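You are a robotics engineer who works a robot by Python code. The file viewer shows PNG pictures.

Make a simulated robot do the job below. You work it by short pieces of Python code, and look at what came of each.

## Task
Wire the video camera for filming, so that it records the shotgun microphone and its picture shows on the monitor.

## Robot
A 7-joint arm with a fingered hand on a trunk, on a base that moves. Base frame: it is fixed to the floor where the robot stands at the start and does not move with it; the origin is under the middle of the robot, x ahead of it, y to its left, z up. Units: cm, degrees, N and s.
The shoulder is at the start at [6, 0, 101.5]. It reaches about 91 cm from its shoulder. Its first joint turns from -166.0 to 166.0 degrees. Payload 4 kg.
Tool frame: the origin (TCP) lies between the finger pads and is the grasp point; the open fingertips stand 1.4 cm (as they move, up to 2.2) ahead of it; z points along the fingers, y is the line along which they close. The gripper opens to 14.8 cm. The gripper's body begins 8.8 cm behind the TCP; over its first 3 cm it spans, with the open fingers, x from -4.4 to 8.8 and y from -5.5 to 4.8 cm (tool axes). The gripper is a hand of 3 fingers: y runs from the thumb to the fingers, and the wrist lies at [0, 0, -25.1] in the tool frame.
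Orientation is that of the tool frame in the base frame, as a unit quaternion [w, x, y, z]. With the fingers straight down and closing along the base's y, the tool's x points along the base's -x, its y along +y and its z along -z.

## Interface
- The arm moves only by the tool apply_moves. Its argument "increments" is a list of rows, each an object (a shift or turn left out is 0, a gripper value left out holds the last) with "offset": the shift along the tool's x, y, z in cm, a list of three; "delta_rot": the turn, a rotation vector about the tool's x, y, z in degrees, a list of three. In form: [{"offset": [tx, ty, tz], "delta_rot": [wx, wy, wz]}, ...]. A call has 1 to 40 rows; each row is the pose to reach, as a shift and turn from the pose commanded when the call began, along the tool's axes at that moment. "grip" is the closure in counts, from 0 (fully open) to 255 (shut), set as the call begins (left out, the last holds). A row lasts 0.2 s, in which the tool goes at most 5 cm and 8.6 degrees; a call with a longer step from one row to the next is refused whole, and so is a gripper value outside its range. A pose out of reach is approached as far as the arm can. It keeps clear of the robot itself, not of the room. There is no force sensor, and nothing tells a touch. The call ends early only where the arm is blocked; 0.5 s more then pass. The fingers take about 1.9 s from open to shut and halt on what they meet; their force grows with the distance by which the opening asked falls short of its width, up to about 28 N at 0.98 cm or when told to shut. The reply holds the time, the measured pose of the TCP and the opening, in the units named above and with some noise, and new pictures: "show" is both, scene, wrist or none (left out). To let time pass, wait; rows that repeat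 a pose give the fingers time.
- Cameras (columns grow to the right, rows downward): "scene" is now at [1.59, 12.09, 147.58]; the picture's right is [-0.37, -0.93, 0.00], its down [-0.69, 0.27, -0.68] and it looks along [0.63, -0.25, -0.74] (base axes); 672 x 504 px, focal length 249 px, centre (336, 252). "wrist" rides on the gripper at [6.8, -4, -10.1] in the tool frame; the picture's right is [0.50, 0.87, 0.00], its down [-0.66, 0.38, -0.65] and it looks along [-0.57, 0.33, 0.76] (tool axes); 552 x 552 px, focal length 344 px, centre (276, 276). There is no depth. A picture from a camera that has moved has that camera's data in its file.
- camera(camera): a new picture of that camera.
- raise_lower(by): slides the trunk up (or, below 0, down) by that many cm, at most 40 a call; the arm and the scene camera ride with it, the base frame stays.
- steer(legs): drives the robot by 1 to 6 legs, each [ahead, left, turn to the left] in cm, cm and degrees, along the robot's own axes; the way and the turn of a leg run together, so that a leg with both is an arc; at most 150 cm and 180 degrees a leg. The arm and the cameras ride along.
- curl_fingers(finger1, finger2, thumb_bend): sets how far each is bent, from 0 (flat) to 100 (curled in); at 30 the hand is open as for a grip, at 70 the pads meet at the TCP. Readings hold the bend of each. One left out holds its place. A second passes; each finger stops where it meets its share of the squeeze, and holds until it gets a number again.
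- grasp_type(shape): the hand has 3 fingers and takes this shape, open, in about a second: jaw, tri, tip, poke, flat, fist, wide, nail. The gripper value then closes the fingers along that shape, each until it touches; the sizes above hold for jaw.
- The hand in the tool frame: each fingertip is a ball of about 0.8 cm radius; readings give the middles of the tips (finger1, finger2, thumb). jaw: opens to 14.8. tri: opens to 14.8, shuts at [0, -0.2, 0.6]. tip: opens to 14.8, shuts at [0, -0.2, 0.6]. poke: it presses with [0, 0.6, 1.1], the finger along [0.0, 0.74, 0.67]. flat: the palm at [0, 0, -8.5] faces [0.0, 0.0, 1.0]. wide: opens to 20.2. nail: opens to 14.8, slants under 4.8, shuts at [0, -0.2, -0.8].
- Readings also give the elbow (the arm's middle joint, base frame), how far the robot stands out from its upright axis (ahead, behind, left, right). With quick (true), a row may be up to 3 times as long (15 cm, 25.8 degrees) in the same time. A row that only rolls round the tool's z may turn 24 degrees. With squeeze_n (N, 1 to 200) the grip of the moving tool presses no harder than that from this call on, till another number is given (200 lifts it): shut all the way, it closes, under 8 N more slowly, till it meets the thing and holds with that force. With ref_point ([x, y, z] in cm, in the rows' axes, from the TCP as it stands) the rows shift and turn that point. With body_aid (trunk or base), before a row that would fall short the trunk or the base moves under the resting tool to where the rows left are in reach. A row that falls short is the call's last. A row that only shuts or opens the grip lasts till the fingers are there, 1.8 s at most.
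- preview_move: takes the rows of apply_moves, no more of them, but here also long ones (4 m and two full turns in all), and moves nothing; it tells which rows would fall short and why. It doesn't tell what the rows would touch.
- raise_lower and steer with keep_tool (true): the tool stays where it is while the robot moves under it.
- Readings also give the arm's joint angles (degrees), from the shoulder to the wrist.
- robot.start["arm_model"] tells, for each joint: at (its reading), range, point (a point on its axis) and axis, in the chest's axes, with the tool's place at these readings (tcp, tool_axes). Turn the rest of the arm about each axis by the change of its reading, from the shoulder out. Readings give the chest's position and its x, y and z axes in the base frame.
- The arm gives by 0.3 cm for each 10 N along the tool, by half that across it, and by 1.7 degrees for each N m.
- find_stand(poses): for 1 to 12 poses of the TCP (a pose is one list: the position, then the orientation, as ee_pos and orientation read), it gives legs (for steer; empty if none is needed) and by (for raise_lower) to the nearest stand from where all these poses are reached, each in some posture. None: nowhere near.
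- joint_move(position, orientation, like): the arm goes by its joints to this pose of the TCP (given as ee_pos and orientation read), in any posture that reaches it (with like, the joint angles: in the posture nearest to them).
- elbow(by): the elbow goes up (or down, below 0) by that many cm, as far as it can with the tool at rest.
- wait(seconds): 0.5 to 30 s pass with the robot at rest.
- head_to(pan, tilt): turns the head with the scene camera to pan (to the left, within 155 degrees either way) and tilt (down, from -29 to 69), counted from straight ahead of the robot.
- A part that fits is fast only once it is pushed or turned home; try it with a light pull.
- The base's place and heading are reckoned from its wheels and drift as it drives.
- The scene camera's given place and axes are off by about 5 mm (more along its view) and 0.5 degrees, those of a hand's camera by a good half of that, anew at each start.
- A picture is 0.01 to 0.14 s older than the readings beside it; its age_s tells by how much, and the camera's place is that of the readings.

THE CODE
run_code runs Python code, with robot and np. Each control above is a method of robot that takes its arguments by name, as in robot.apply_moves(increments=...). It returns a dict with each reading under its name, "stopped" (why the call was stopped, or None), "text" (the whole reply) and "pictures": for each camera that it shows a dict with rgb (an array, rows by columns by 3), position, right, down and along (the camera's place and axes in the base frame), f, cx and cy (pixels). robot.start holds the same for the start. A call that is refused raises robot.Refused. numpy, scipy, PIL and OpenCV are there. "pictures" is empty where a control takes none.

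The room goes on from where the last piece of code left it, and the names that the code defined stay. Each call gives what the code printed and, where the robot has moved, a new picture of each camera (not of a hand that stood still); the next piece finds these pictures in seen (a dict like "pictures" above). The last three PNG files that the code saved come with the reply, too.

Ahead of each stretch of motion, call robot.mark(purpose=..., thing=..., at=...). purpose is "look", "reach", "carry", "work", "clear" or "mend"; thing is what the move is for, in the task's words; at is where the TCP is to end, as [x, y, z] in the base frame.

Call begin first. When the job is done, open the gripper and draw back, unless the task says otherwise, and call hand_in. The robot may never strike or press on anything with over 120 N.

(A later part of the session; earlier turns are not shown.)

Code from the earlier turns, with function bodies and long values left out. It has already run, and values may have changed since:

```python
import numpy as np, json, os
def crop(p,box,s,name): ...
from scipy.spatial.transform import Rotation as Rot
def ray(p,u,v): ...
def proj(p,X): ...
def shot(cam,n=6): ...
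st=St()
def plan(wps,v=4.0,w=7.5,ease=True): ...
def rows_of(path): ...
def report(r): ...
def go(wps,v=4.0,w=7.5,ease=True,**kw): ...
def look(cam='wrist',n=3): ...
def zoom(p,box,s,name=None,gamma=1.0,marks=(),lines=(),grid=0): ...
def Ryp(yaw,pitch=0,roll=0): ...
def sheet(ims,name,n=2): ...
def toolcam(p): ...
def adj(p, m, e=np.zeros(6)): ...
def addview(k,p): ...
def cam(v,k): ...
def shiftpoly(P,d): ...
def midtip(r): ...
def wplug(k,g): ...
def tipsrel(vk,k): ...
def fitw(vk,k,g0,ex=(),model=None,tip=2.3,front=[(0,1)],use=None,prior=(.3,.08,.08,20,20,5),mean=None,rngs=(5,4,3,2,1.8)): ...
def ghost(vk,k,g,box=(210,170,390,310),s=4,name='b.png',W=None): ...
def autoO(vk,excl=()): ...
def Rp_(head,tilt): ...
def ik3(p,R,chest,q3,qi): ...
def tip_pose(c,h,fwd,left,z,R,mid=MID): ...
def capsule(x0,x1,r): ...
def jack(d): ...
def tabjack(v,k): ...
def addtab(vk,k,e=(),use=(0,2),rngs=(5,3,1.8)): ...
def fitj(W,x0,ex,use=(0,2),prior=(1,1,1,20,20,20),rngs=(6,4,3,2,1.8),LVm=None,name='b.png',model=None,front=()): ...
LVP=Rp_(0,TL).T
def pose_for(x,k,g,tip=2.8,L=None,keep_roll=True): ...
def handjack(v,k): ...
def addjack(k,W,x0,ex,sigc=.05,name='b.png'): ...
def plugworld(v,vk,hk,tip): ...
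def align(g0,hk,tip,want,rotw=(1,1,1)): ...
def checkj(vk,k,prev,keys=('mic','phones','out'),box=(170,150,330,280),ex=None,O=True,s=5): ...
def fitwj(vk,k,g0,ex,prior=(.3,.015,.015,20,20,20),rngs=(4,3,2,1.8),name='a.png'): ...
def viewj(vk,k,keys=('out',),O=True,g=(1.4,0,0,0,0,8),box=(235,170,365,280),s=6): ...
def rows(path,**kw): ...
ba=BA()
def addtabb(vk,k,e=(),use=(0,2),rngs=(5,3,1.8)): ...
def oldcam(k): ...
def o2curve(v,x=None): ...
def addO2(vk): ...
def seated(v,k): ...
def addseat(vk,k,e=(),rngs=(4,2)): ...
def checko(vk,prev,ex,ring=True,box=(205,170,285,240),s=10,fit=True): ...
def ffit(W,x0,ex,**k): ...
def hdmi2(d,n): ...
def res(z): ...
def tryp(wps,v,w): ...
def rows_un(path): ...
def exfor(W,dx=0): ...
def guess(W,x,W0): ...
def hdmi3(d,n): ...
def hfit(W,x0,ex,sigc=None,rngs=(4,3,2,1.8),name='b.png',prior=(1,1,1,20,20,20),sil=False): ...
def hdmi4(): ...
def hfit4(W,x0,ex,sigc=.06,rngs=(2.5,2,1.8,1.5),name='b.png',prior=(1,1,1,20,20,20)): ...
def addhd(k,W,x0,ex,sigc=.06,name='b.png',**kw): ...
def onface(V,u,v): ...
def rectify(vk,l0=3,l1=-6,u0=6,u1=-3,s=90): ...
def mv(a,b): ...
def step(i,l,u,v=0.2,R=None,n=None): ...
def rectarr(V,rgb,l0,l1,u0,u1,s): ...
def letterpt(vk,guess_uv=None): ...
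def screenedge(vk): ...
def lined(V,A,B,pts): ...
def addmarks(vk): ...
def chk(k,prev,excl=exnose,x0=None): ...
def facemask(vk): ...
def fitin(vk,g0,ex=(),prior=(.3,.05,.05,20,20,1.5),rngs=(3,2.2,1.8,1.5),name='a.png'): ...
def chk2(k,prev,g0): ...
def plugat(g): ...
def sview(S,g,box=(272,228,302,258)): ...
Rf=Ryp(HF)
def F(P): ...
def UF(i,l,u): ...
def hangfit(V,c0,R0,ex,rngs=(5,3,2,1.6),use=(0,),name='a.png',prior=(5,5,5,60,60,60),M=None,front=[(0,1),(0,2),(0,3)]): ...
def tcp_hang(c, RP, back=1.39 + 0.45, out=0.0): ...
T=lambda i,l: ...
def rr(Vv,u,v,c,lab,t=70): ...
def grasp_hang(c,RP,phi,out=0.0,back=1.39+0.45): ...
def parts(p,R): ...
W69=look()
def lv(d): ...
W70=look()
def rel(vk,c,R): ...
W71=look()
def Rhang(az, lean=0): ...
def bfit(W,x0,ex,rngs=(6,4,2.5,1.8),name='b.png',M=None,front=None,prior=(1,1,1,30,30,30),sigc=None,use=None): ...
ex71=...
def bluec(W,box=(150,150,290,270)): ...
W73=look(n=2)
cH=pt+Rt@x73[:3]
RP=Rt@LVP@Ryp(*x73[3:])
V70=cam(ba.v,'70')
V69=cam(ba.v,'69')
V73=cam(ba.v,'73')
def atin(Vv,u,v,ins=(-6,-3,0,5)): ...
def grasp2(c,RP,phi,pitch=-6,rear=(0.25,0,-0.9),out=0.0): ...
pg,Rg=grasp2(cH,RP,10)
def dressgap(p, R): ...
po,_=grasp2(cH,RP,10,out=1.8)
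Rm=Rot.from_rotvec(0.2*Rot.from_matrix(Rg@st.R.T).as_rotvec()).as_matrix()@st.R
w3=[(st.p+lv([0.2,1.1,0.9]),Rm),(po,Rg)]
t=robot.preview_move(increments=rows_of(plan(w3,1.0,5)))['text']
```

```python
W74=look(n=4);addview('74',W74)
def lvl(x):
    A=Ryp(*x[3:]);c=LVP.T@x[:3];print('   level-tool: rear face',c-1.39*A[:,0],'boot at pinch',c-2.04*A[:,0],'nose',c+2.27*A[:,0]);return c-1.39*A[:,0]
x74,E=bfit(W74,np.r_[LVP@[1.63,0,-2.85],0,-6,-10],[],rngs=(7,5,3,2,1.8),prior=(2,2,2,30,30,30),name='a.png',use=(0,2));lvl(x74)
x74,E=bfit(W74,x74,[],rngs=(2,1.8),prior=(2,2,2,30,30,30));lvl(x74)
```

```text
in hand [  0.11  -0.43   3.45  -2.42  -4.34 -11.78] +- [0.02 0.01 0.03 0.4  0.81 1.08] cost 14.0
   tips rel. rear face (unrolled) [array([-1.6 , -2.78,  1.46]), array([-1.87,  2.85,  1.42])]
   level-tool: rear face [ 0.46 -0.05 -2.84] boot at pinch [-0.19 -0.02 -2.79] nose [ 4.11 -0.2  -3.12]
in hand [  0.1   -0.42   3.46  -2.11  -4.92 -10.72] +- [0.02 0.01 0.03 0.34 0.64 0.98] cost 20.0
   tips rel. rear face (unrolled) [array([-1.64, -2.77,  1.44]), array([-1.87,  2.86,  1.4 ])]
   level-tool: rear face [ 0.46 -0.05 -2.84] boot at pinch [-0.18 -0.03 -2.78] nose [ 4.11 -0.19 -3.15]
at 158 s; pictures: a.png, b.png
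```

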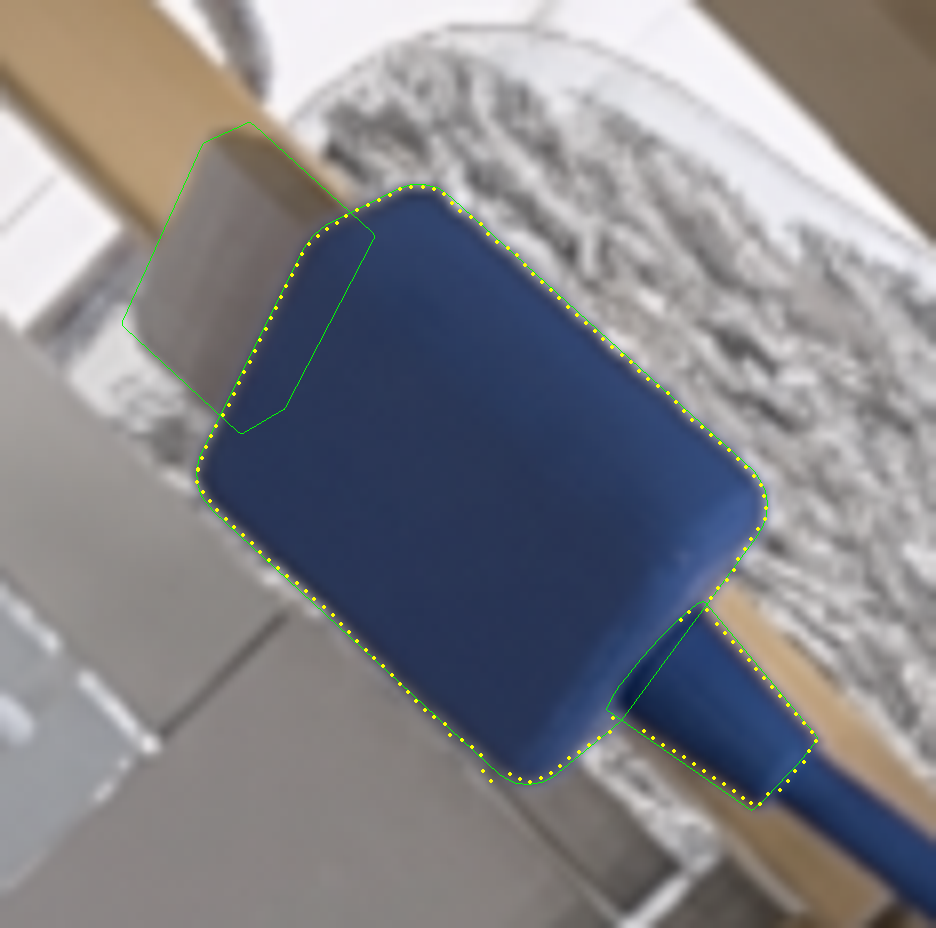

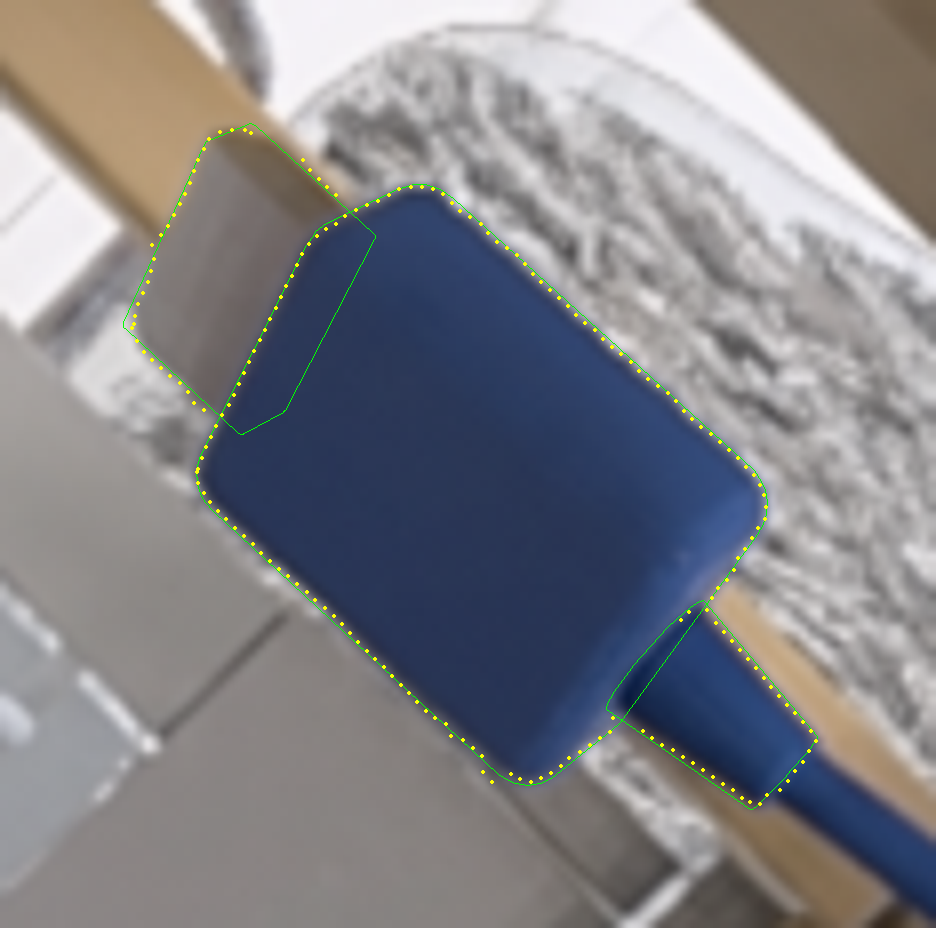

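```python
def goal_from(x,rear,ypr):
    # new commanded pose that brings the seen plug to this place and attitude in the level-tool frame
    Rw=st.R@LVP@Ryp(*x[3:]);cw=st.p+st.R@x[:3];Rl=Rw@Ryp(*ypr).T
    return cw-1.39*Rw[:,0]-Rl@np.array(rear),Rl@LVP.T
pn,Rn=goal_from(x74,(0.25,0,-0.9),(0,-5.5,-8.5));print(F(pn),parts(pn,Rn),dressgap(pn,Rn))
r=robot.curl_fingers(finger1=63,finger2=63);report(r)
r=go([(pn,Rn)],v=0.6,w=3)
shot('wrist',1);W75=look();addview('75',W75)
ex75=exfor(W75)
x75,E=bfit(W75,np.r_[LVP@[1.63,0,-1.03],0,-5.5,-8.5],ex75,rngs=(6,4,3,2,1.8),prior=(2,2,2,30,30,30));lvl(x75)
print('tips level',[LVP.T@t for t in np.array(W75['r']['fingertips'])[:2]])
```

```text
[-19.28  -7.45 -13.04] {'kn1': [-21.7, -12.5, -8.8], 'kn2': [-14.3, -6.6, -8.2], 'cam': [-18.1, -20.2, -11.9], 'wrist': [-6.5, -25.1, -0.5]} [9.2 5.5 2.2 2.  2.7 3.5 3.5]
t 158.7 stopped None ee [64.13, -22.53, 71.71] err [0.19 0.02 0.14] rot err [ 0.34  0.33 -0.46]
  q [14.0, 90.8, 51.5, 52.0, -10.3, 93.0, -133.6] bend [63.0, 63.0, 100.0] tips [[1.93, 1.09, 0.7], [-1.86, 1.05, 0.57], [-0.04, 2.74, -3.77]] chest [16.28, -42.52, 101.2]
t 160.2 stopped None ee [62.72, -21.54, 71.39] err [ 0.4  -0.04  0.17] rot err [ 0.45  0.31 -0.65]
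  q [13.3, 89.7, 50.9, 55.5, -10.9, 91.1, -132.1] bend [63.0, 64.0, 100.0] tips [[1.93, 1.09, 0.7], [-1.77, 0.94, 0.65], [-0.04, 2.74, -3.77]] chest [16.3, -42.56, 101.2]
in hand [-0.   -0.91  1.88 -0.14 -5.48 -9.34] +- [0.01 0.01 0.03 0.31 0.5  0.82] cost 20.8
   tips rel. rear face (unrolled) [array([-0.93, -1.94,  0.  ]), array([-0.83,  1.76,  0.12])]
   level-tool: rear face [ 0.24  0.   -1.19] boot at pinch [-0.41  0.01 -1.12] nose [ 3.88 -0.   -1.54]
tips level [array([-0.69, -1.93, -1.1 ]), array([-0.58,  1.77, -0.99])]
at 160 s; pictures: scene, wrist, b.png
```

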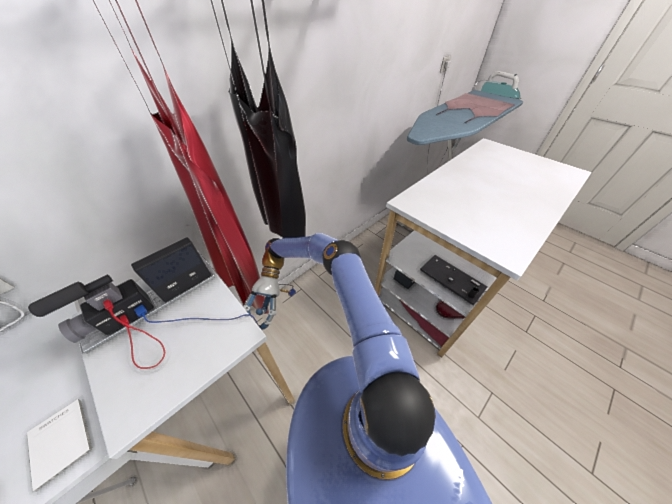

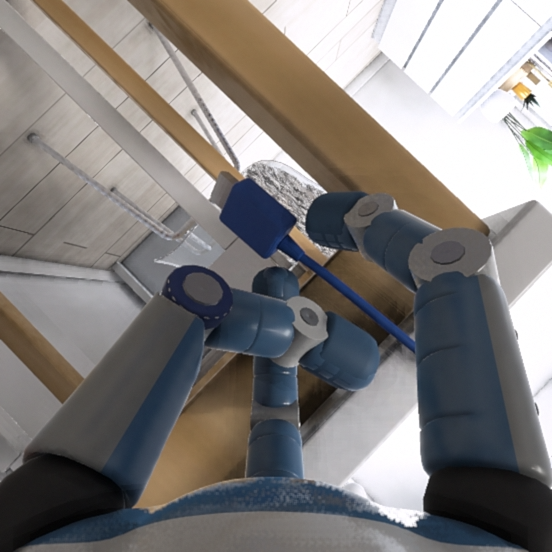

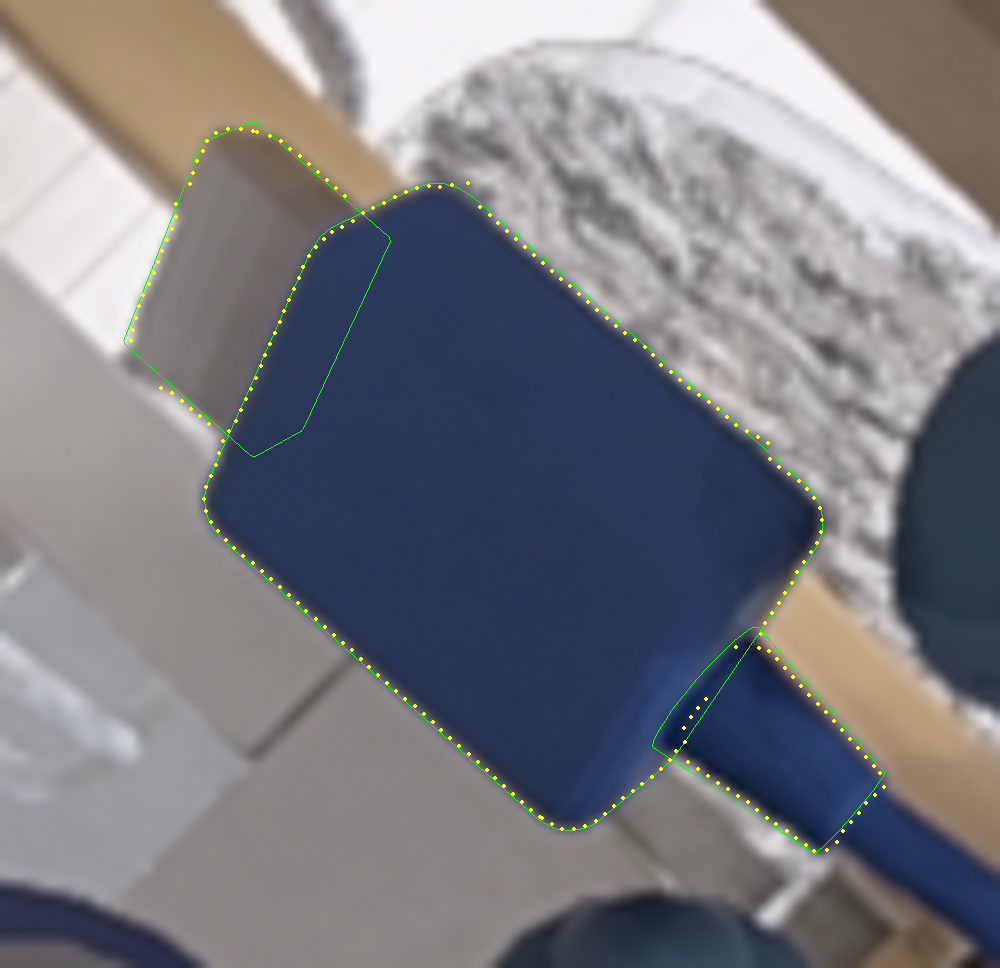

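```python
r=go([(st.p+lv([0.0,0.0,-0.28]),st.R)],v=0.3)
shot('wrist',1);W76=look();addview('76',W76)
x76,E=bfit(W76,np.r_[x75[:3]+LVP@[0,0,.28],x75[3:]],exfor(W76),rngs=(6,4,3,2,1.8),prior=(2,2,2,30,30,30));lvl(x76)
print('tips level',[LVP.T@t for t in np.array(W76['r']['fingertips'])[:2]])
```

```text
t 160.9 stopped None ee [62.53, -21.74, 71.46] err [ 0.45 -0.38  0.26] rot err [ 0.53  0.27 -1.  ]
  q [13.7, 89.6, 50.9, 56.3, -10.8, 90.6, -131.9] bend [63.0, 64.0, 100.0] tips [[1.93, 1.09, 0.7], [-1.81, 0.88, 0.52], [-0.04, 2.74, -3.77]] chest [16.48, -42.62, 101.3]
in hand [-0.11 -0.93  1.83 -0.22 -5.28 -9.66] +- [0.01 0.01 0.03 0.32 0.52 0.78] cost 19.4
   tips rel. rear face (unrolled) [array([-0.92, -2.04, -0.05]), array([-0.84,  1.7 ,  0.21])]
   level-tool: rear face [ 0.24  0.11 -1.13] boot at pinch [-0.41  0.11 -1.07] nose [ 3.88  0.1  -1.47]
tips level [array([-0.69, -1.93, -1.1 ]), array([-0.58,  1.81, -0.84])]
at 161 s; pictures: scene, wrist, b.png
```

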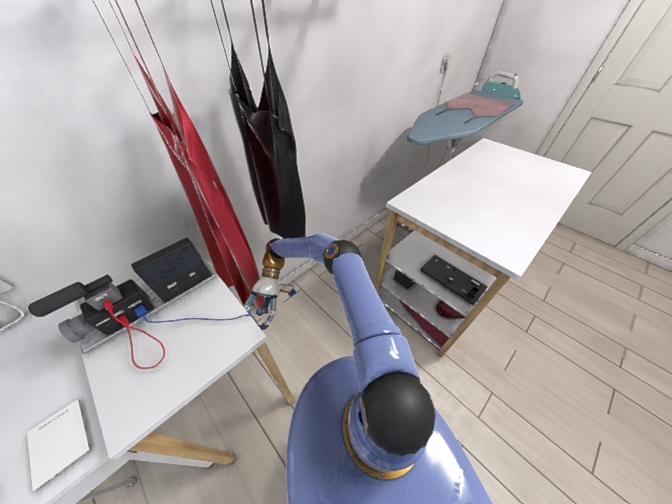

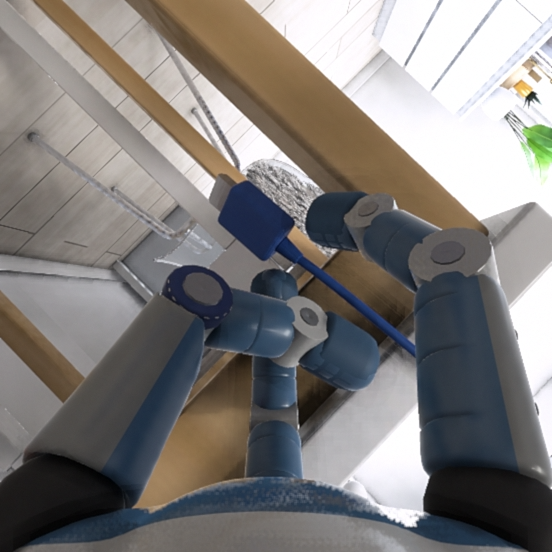

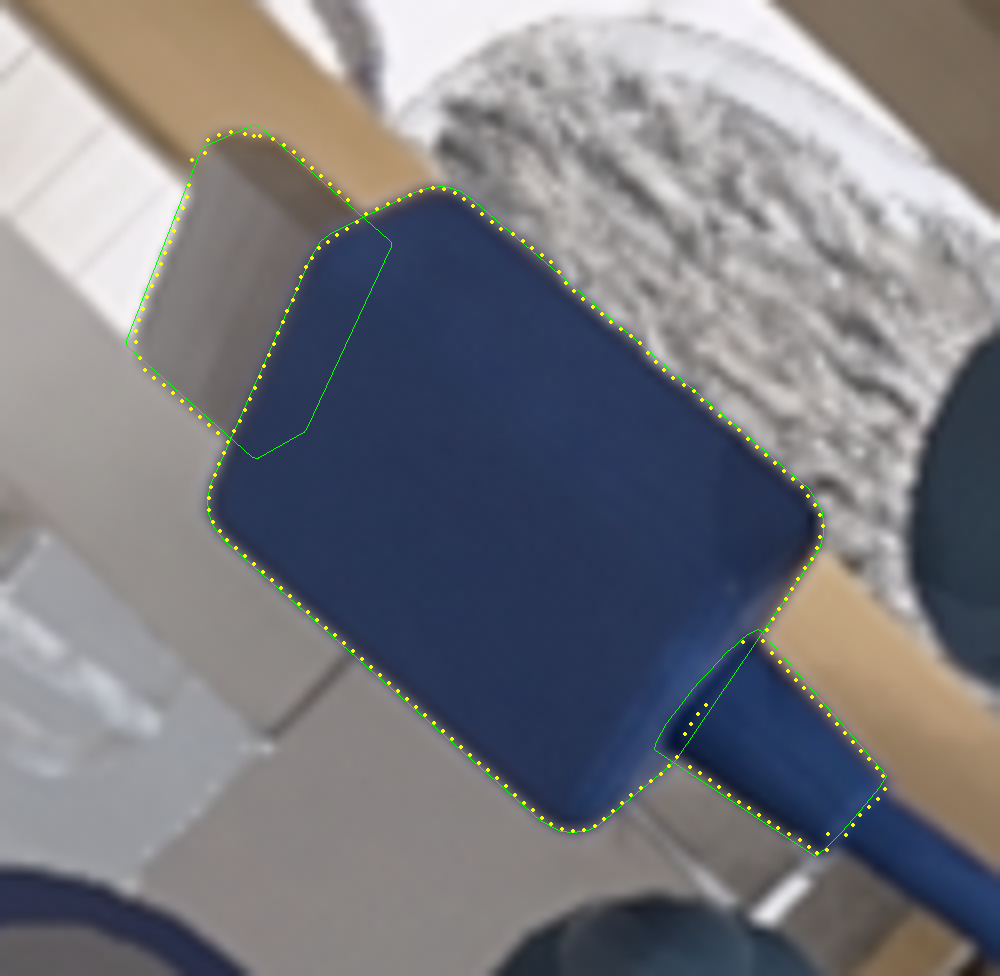

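```python
def goal_from(x,rear,ypr,W=None):
    p0,R0=(st.p,st.R) if W is None else (W['cp'],W['cR'])
    Rw=R0@LVP@Ryp(*x[3:]);cw=p0+R0@x[:3];Rl=Rw@Ryp(*ypr).T
    return cw-1.39*Rw[:,0]-Rl@np.array(rear),Rl@LVP.T
pn,Rn=goal_from(x74,(0.3,0,-0.9),(0,-4,-11),W74);pb,_=goal_from(x74,(0.3,0,-1.2),(0,-4,-11),W74)
r=go([(pb,Rn)],v=0.4,w=3)
r=robot.curl_fingers(finger1=66.5,finger2=66.5);report(r)
shot('wrist',1);W77=look();addview('77',W77)
x77,E=bfit(W77,np.r_[LVP@[1.69,0,-1.3],0,-4,-11],exfor(W77),rngs=(6,4,3,2,1.8),prior=(2,2,2,30,30,30));lvl(x77)
print('tips level',[LVP.T@t for t in np.array(W77['r']['fingertips'])[:2]])
```

```text
t 161.8 stopped None ee [62.79, -21.7, 71.38] err [0.23 0.   0.12] rot err [ 0.14  0.3  -0.33]
  q [14.3, 90.3, 51.0, 55.5, -9.7, 91.0, -131.3] bend [63.0, 61.0, 99.0] tips [[1.93, 1.09, 0.7], [-1.97, 1.35, 0.76], [-0.04, 2.74, -3.77]] chest [16.43, -42.57, 101.31]
t 163.1 stopped None ee [62.74, -21.63, 71.48] err [0.18 0.07 0.22] rot err [ 0.13  0.11 -0.27]
  q [14.1, 90.3, 51.0, 55.5, -9.7, 90.9, -131.3] bend [66.0, 70.0, 100.0] tips [[1.42, 0.82, 0.55], [-1.03, 0.32, 0.37], [-0.03, 2.78, -4.05]] chest [16.21, -42.63, 101.21]
in hand [ -0.04  -0.96   2.21  -6.72  -2.13 -28.93] +- [0.02 0.01 0.03 0.28 0.44 0.61] cost 54.0
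   tips rel. rear face (unrolled) [array([-0.76, -1.72,  0.68]), array([-0.69,  0.76,  1.05])]
   level-tool: rear face [ 0.42  0.2  -1.55] boot at pinch [-0.22  0.28 -1.53] nose [ 4.05 -0.22 -1.69]
tips level [array([-0.51, -1.42, -0.85]), array([-0.13,  1.03, -0.47])]
at 163 s; pictures: scene, wrist, b.png
```

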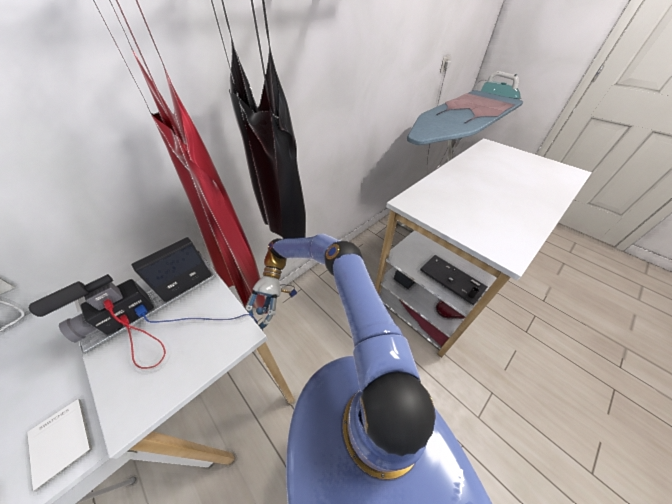

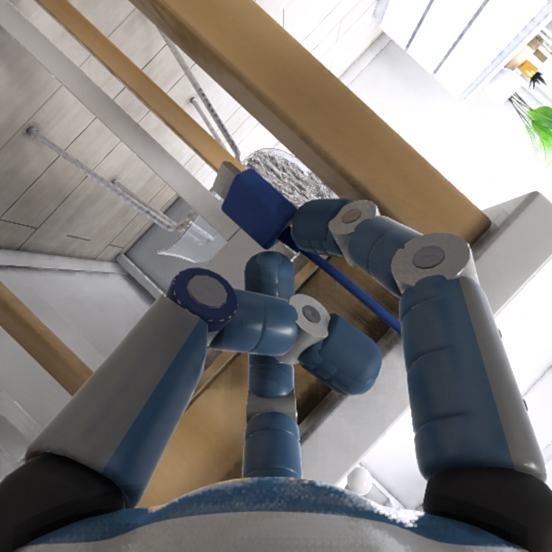

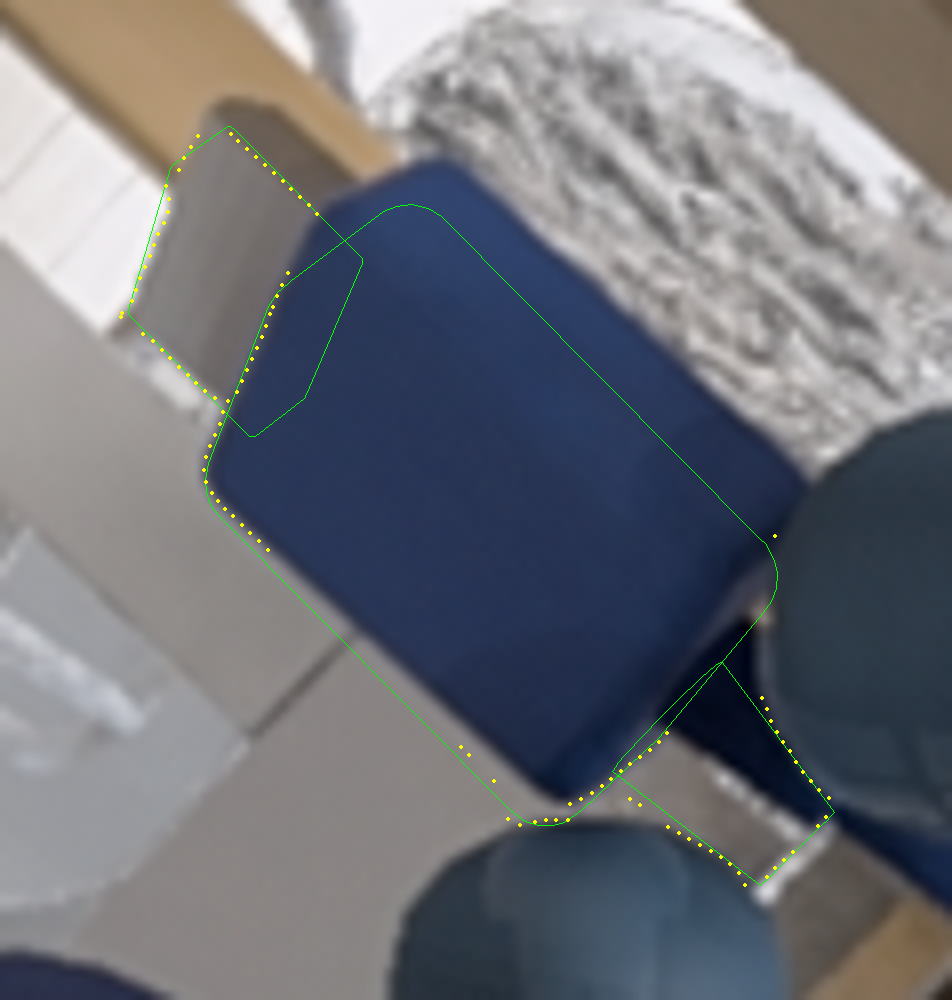

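```python
W77=look(n=4);Vt=adj(toolcam(W77),ba.v['m']);o,d=ray(Vt,258,208)
ex77=[[(305,198),(293,212),(289,230),(294,246),(310,256),(345,262),(400,300),(420,268),(420,180)],[(243,275),(248,257),(262,249),(282,251),(295,264),(296,300),(243,300)]]
x77,E=bfit(W77,np.r_[o+d*14.6,0,-4,-11],ex77,rngs=(5,4,3,2,1.8),prior=(2,2,2,30,30,30));lvl(x77)
S77=shot('scene',6);crop(S77,(225,265,310,340),13,'a.png')
sheet([zoom(W,(150,150,500,500),2.3,gamma=.8,grid=40) for W in(W76,W77)],'c.png')
```

```text
in hand [  0.25  -0.98   2.2   -1.13  -5.1  -11.02] +- [0.02 0.01 0.03 0.31 0.52 0.77] cost 18.6
   tips rel. rear face (unrolled) [array([-0.97, -1.22,  0.53]), array([-0.68,  1.24,  0.93])]
   level-tool: rear face [ 0.43 -0.22 -1.46] boot at pinch [-0.21 -0.21 -1.4 ] nose [ 4.08 -0.29 -1.78]
at 163 s; pictures: b.png, a.png, c.png
```

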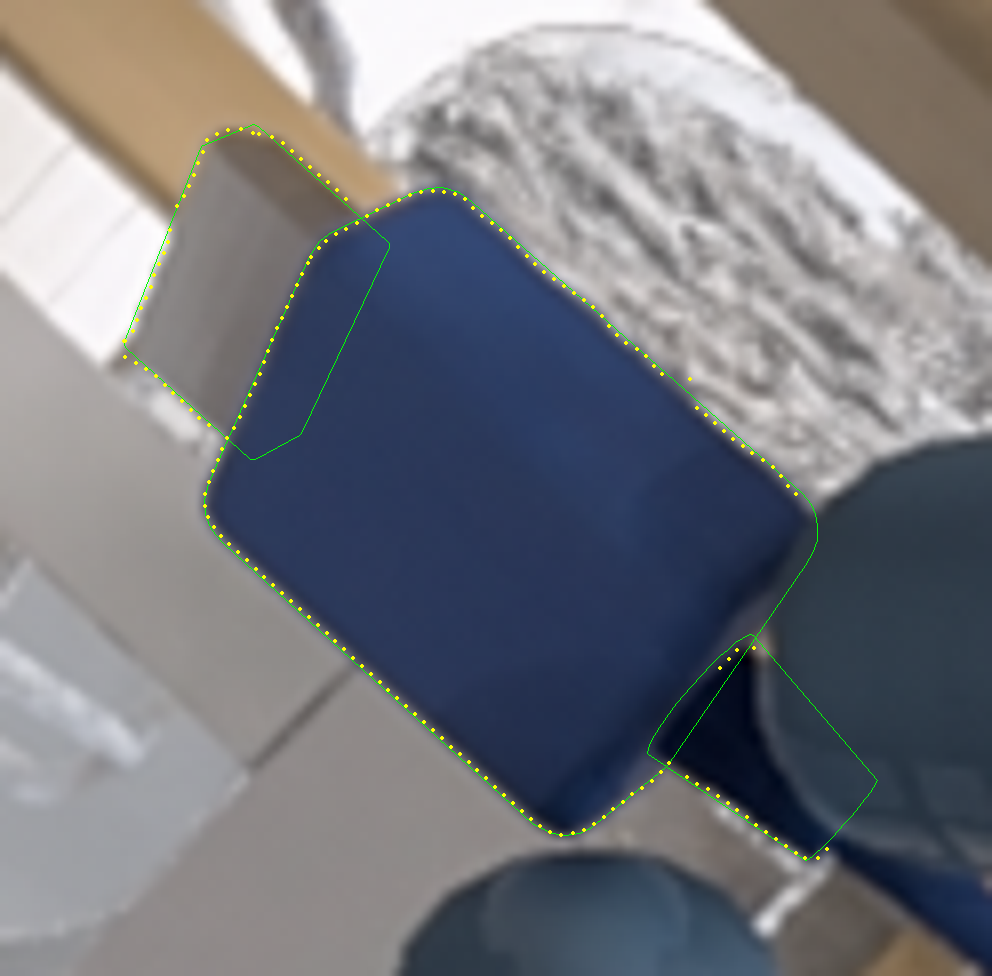

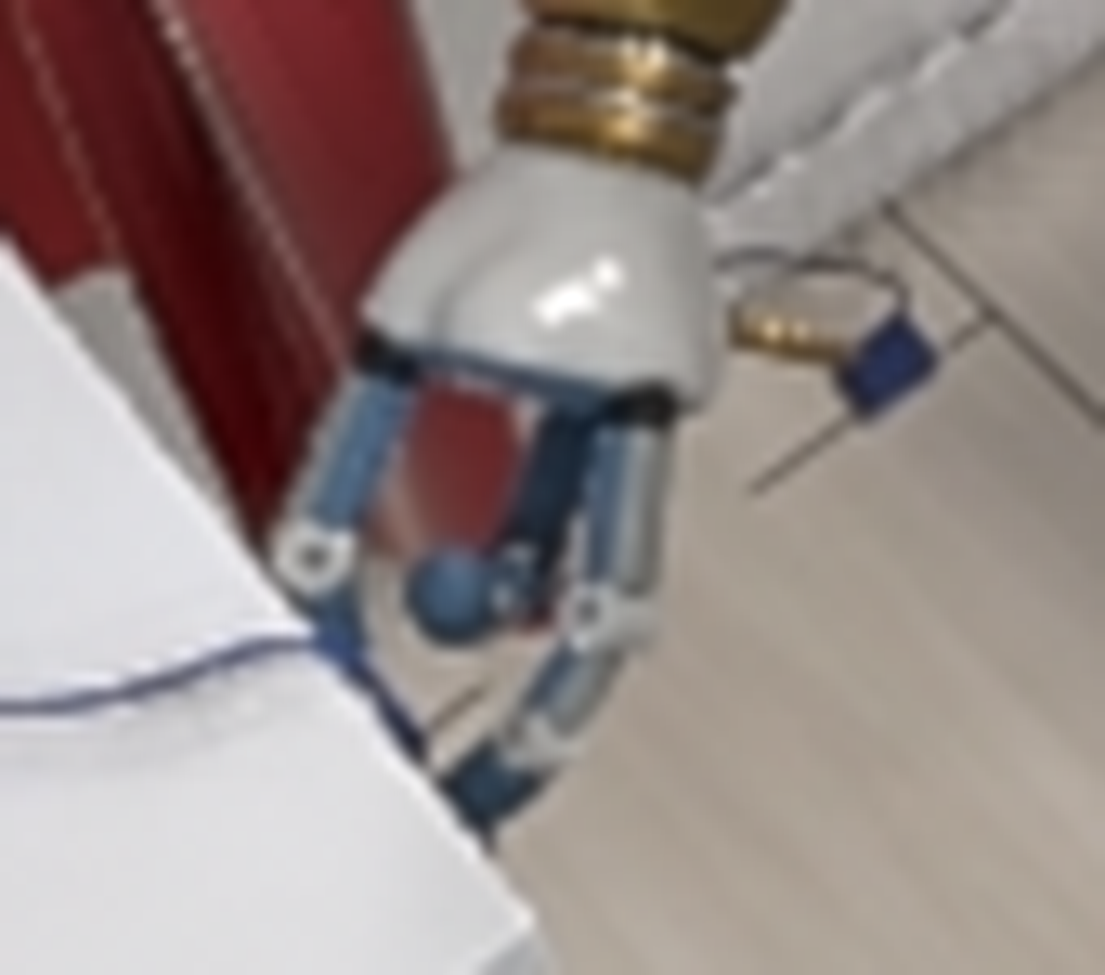

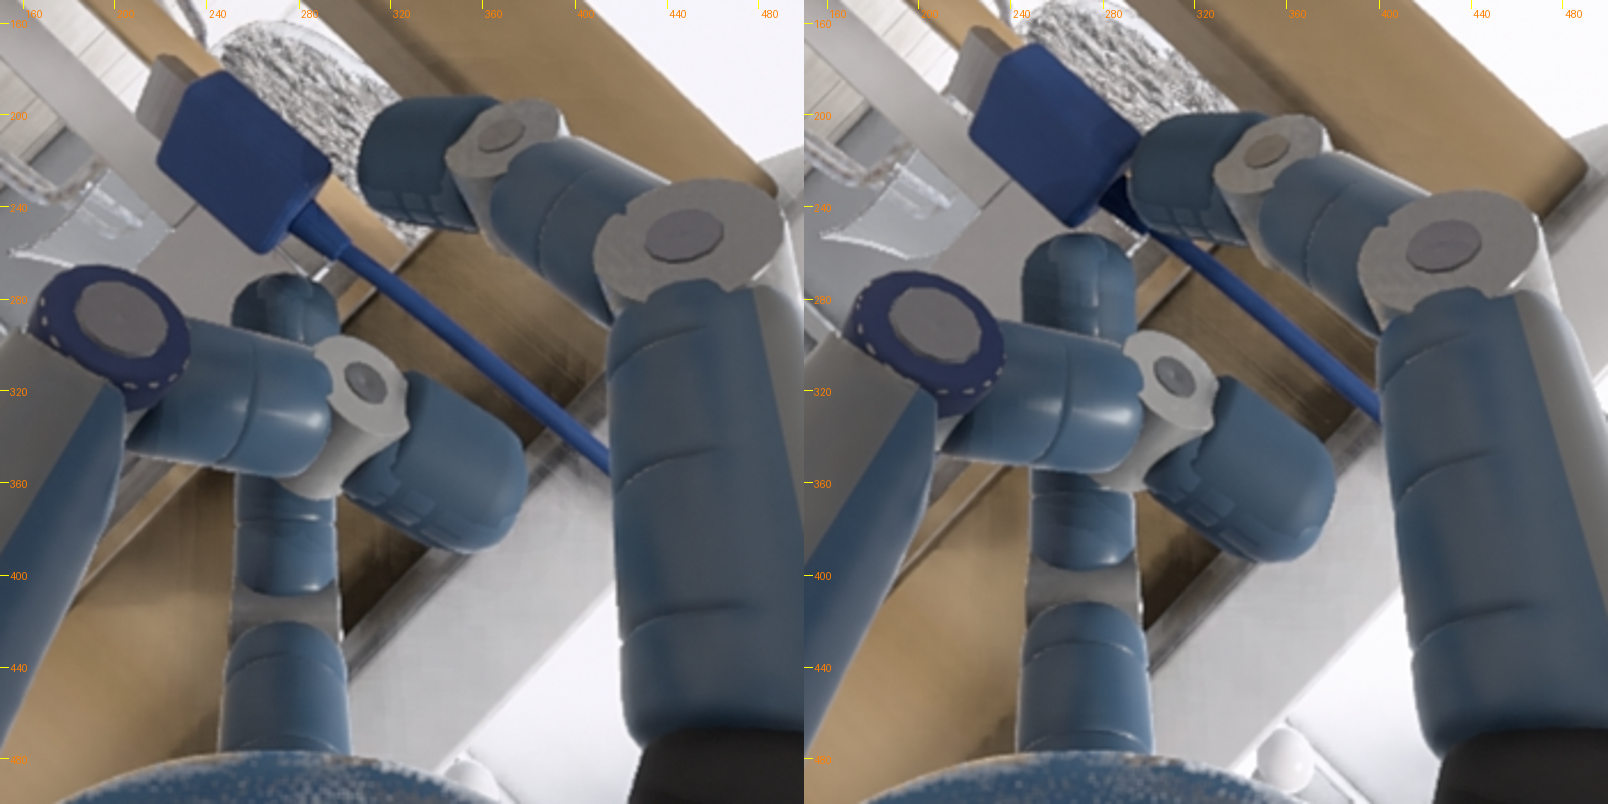

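```python
r=robot.curl_fingers(finger1=66,finger2=66);report(r)
shot('wrist',1);W78=look();addview('78',W78)
x78,E=bfit(W78,x77,exfor(W78),rngs=(5,4,3,2,1.8),prior=(2,2,2,30,30,30));lvl(x78)
print('tips level',[LVP.T@t for t in np.array(W78['r']['fingertips'])[:2]])
```

```text
t 164.4 stopped None ee [62.74, -21.63, 71.48] err [0.18 0.07 0.22] rot err [ 0.13  0.11 -0.27]
  q [14.1, 90.3, 51.0, 55.5, -9.7, 90.9, -131.3] bend [66.0, 66.0, 100.0] tips [[1.42, 0.82, 0.55], [-1.27, 0.91, 0.62], [-0.07, 2.85, -3.91]] chest [16.21, -42.62, 101.21]
in hand [  0.26  -0.98   2.17  -1.12  -5.13 -11.11] +- [0.02 0.01 0.03 0.31 0.52 0.78] cost 19.1
   tips rel. rear face (unrolled) [array([-0.96, -1.2 ,  0.5 ]), array([-1.06,  1.49,  0.38])]
   level-tool: rear face [ 0.42 -0.24 -1.42] boot at pinch [-0.22 -0.22 -1.37] nose [ 4.07 -0.31 -1.75]
tips level [array([-0.51, -1.42, -0.85]), array([-0.56,  1.27, -0.95])]
at 164 s; pictures: scene, wrist, b.png
```

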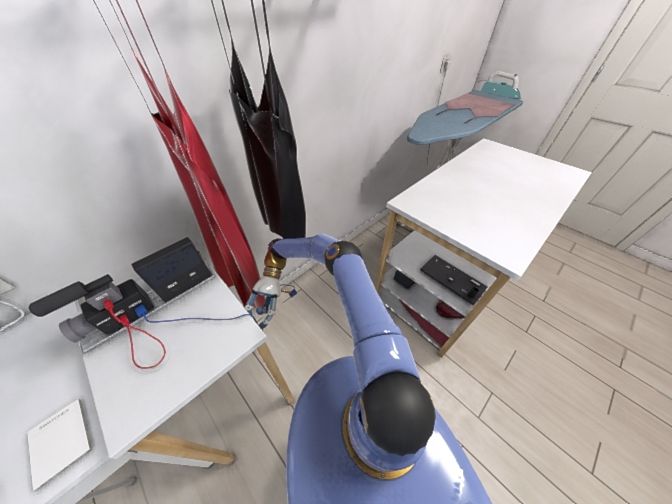

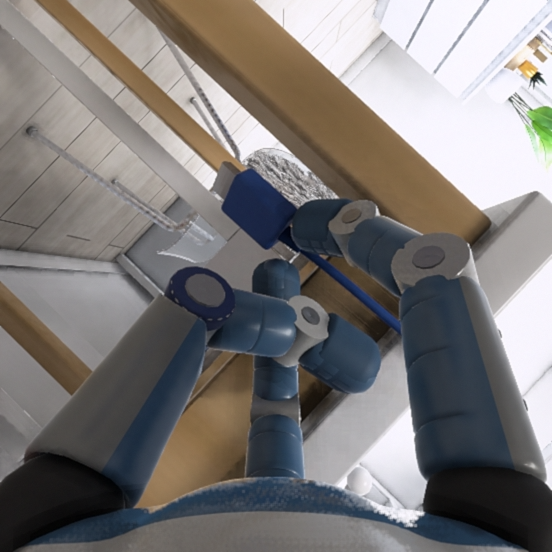

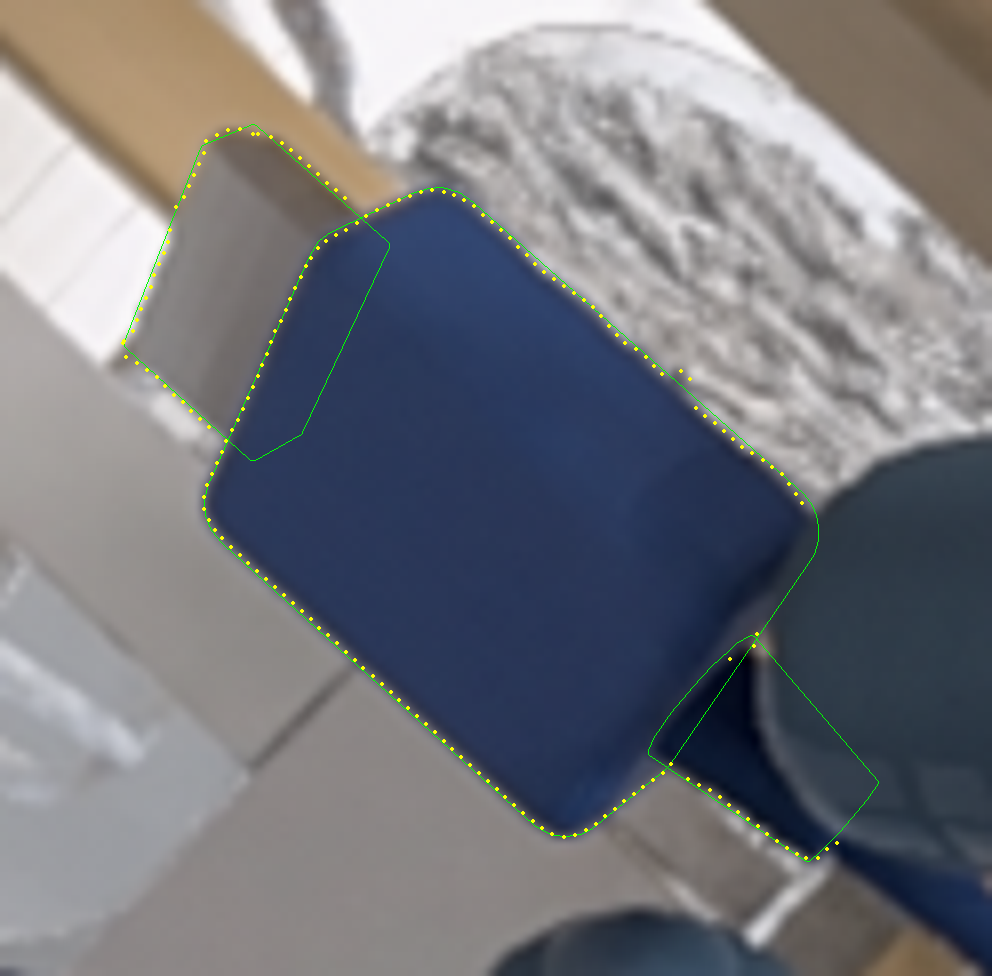

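```python
r=go([(st.p+lv([0.14,-0.19,-0.5]),st.R)],v=0.25)
shot('wrist',1);W79=look();addview('79',W79)
x79,E=bfit(W79,np.r_[x78[:3]-LVP@[0.14,-0.19,-0.5],x78[3:]],exfor(W79),rngs=(5,4,3,2,1.8),prior=(2,2,2,30,30,30));lvl(x79)
print('tips level',[LVP.T@t for t in np.array(W79['r']['fingertips'])[:2]])
```

```text
t 165.7 stopped None ee [62.24, -21.44, 71.24] err [0.19 0.15 0.16] rot err [ 0.13  0.11 -0.27]
  q [14.5, 90.1, 50.9, 57.0, -9.8, 89.9, -131.2] bend [66.0, 66.0, 100.0] tips [[1.42, 0.82, 0.55], [-1.27, 0.91, 0.62], [-0.01, 2.78, -3.82]] chest [16.21, -42.63, 101.21]
in hand [ -0.04  -1.04   1.72  -0.89  -5.29 -13.09] +- [0.02 0.01 0.03 0.32 0.5  0.66] cost 22.3
   tips rel. rear face (unrolled) [array([-0.78, -1.49,  0.08]), array([-0.87,  1.2 , -0.03])]
   level-tool: rear face [ 0.28  0.06 -1.  ] boot at pinch [-0.36  0.07 -0.94] nose [ 3.93  0.   -1.33]
tips level [array([-0.51, -1.42, -0.85]), array([-0.56,  1.27, -0.95])]
at 166 s; pictures: scene, wrist, b.png
```

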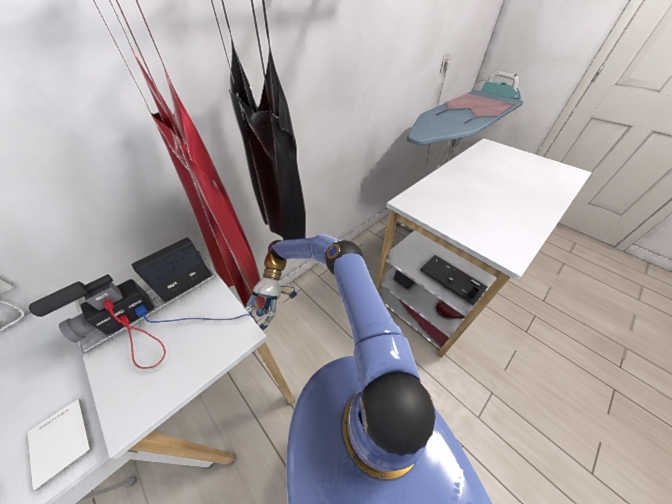

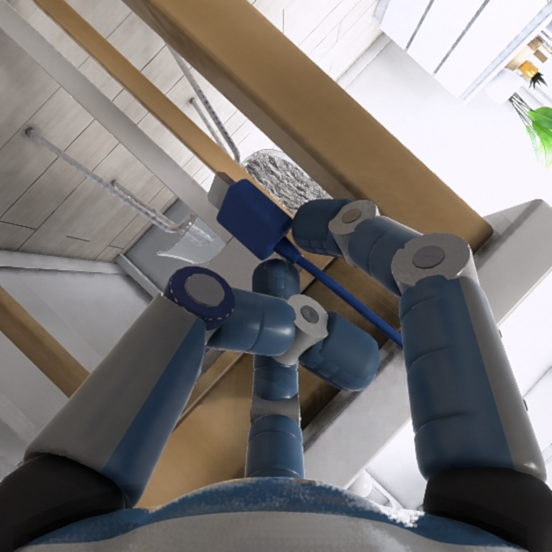

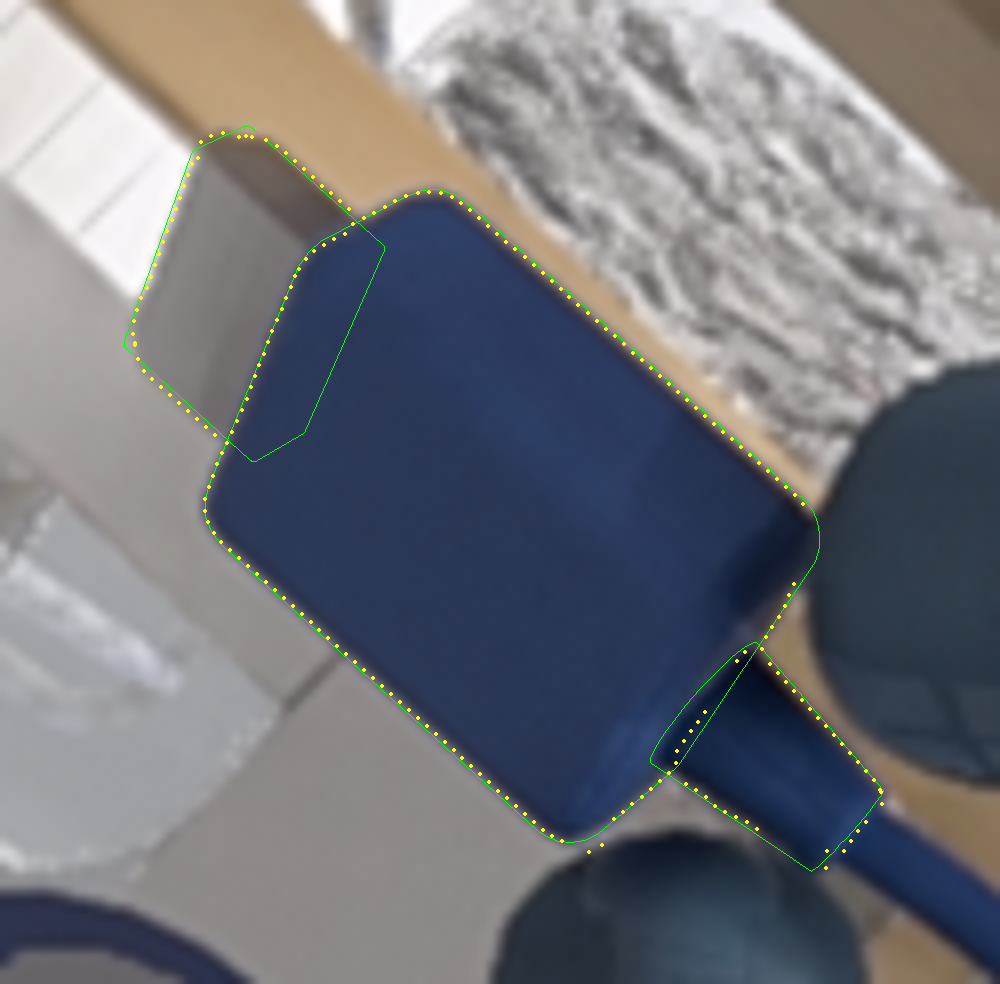

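```python
r=go([(st.p+lv([0.03,0.03,-0.13]),st.R)],v=0.25)
r=robot.curl_fingers(finger1=72,finger2=72);report(r)
shot('wrist',1);W80=look();addview('80',W80)
def exboot(W):
    V=adj(toolcam(W),ba.v['m']);t=np.array(W['r']['fingertips']);t0=np.array(W71['r']['fingertips'])
    return [shiftpoly([b],proj(V,t[j])-proj(V,t0[j]))[0] for j,b in enumerate(ex71)]
x80,E=bfit(W80,np.r_[LVP@[2.1,0,-0.5],0,2,-12],exboot(W80),rngs=(8,6,4,3,2,1.8),prior=(2,2,2,30,30,30));lvl(x80)
print('tips level',[LVP.T@t for t in np.array(W80['r']['fingertips'])[:2]])
```

```text
t 166.3 stopped None ee [62.17, -21.35, 71.16] err [0.21 0.14 0.11] rot err [ 0.13  0.11 -0.27]
  q [14.7, 89.9, 51.0, 57.6, -9.7, 89.5, -131.1] bend [66.0, 66.0, 100.0] tips [[1.42, 0.82, 0.55], [-1.26, 0.72, 0.55], [-0.01, 2.78, -3.82]] chest [16.21, -42.63, 101.21]
t 167.6 stopped None ee [62.16, -21.32, 71.13] err [0.2  0.17 0.08] rot err [ 0.13  0.11 -0.27]
  q [14.6, 90.0, 51.0, 57.5, -9.7, 89.5, -131.1] bend [70.0, 69.0, 100.0] tips [[0.7, 0.28, 0.58], [-0.95, 0.44, 0.76], [0.0, 2.92, -3.93]] chest [16.21, -42.63, 101.21]
in hand [ -0.25  -1.68   1.45   2.19  -3.26 -16.36] +- [0.02 0.01 0.04 0.33 0.47 0.64] cost 19.2
   tips rel. rear face (unrolled) [array([-0.78, -0.87, -0.16]), array([-0.77,  0.78, -0.39])]
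   level-tool: rear face [ 0.75  0.2  -0.53] boot at pinch [ 0.1   0.17 -0.49] nose [ 4.4   0.34 -0.74]
tips level [array([-0.01, -0.7 , -0.64]), array([-0.08,  0.95, -0.87])]
at 168 s; pictures: scene, wrist, b.png
```

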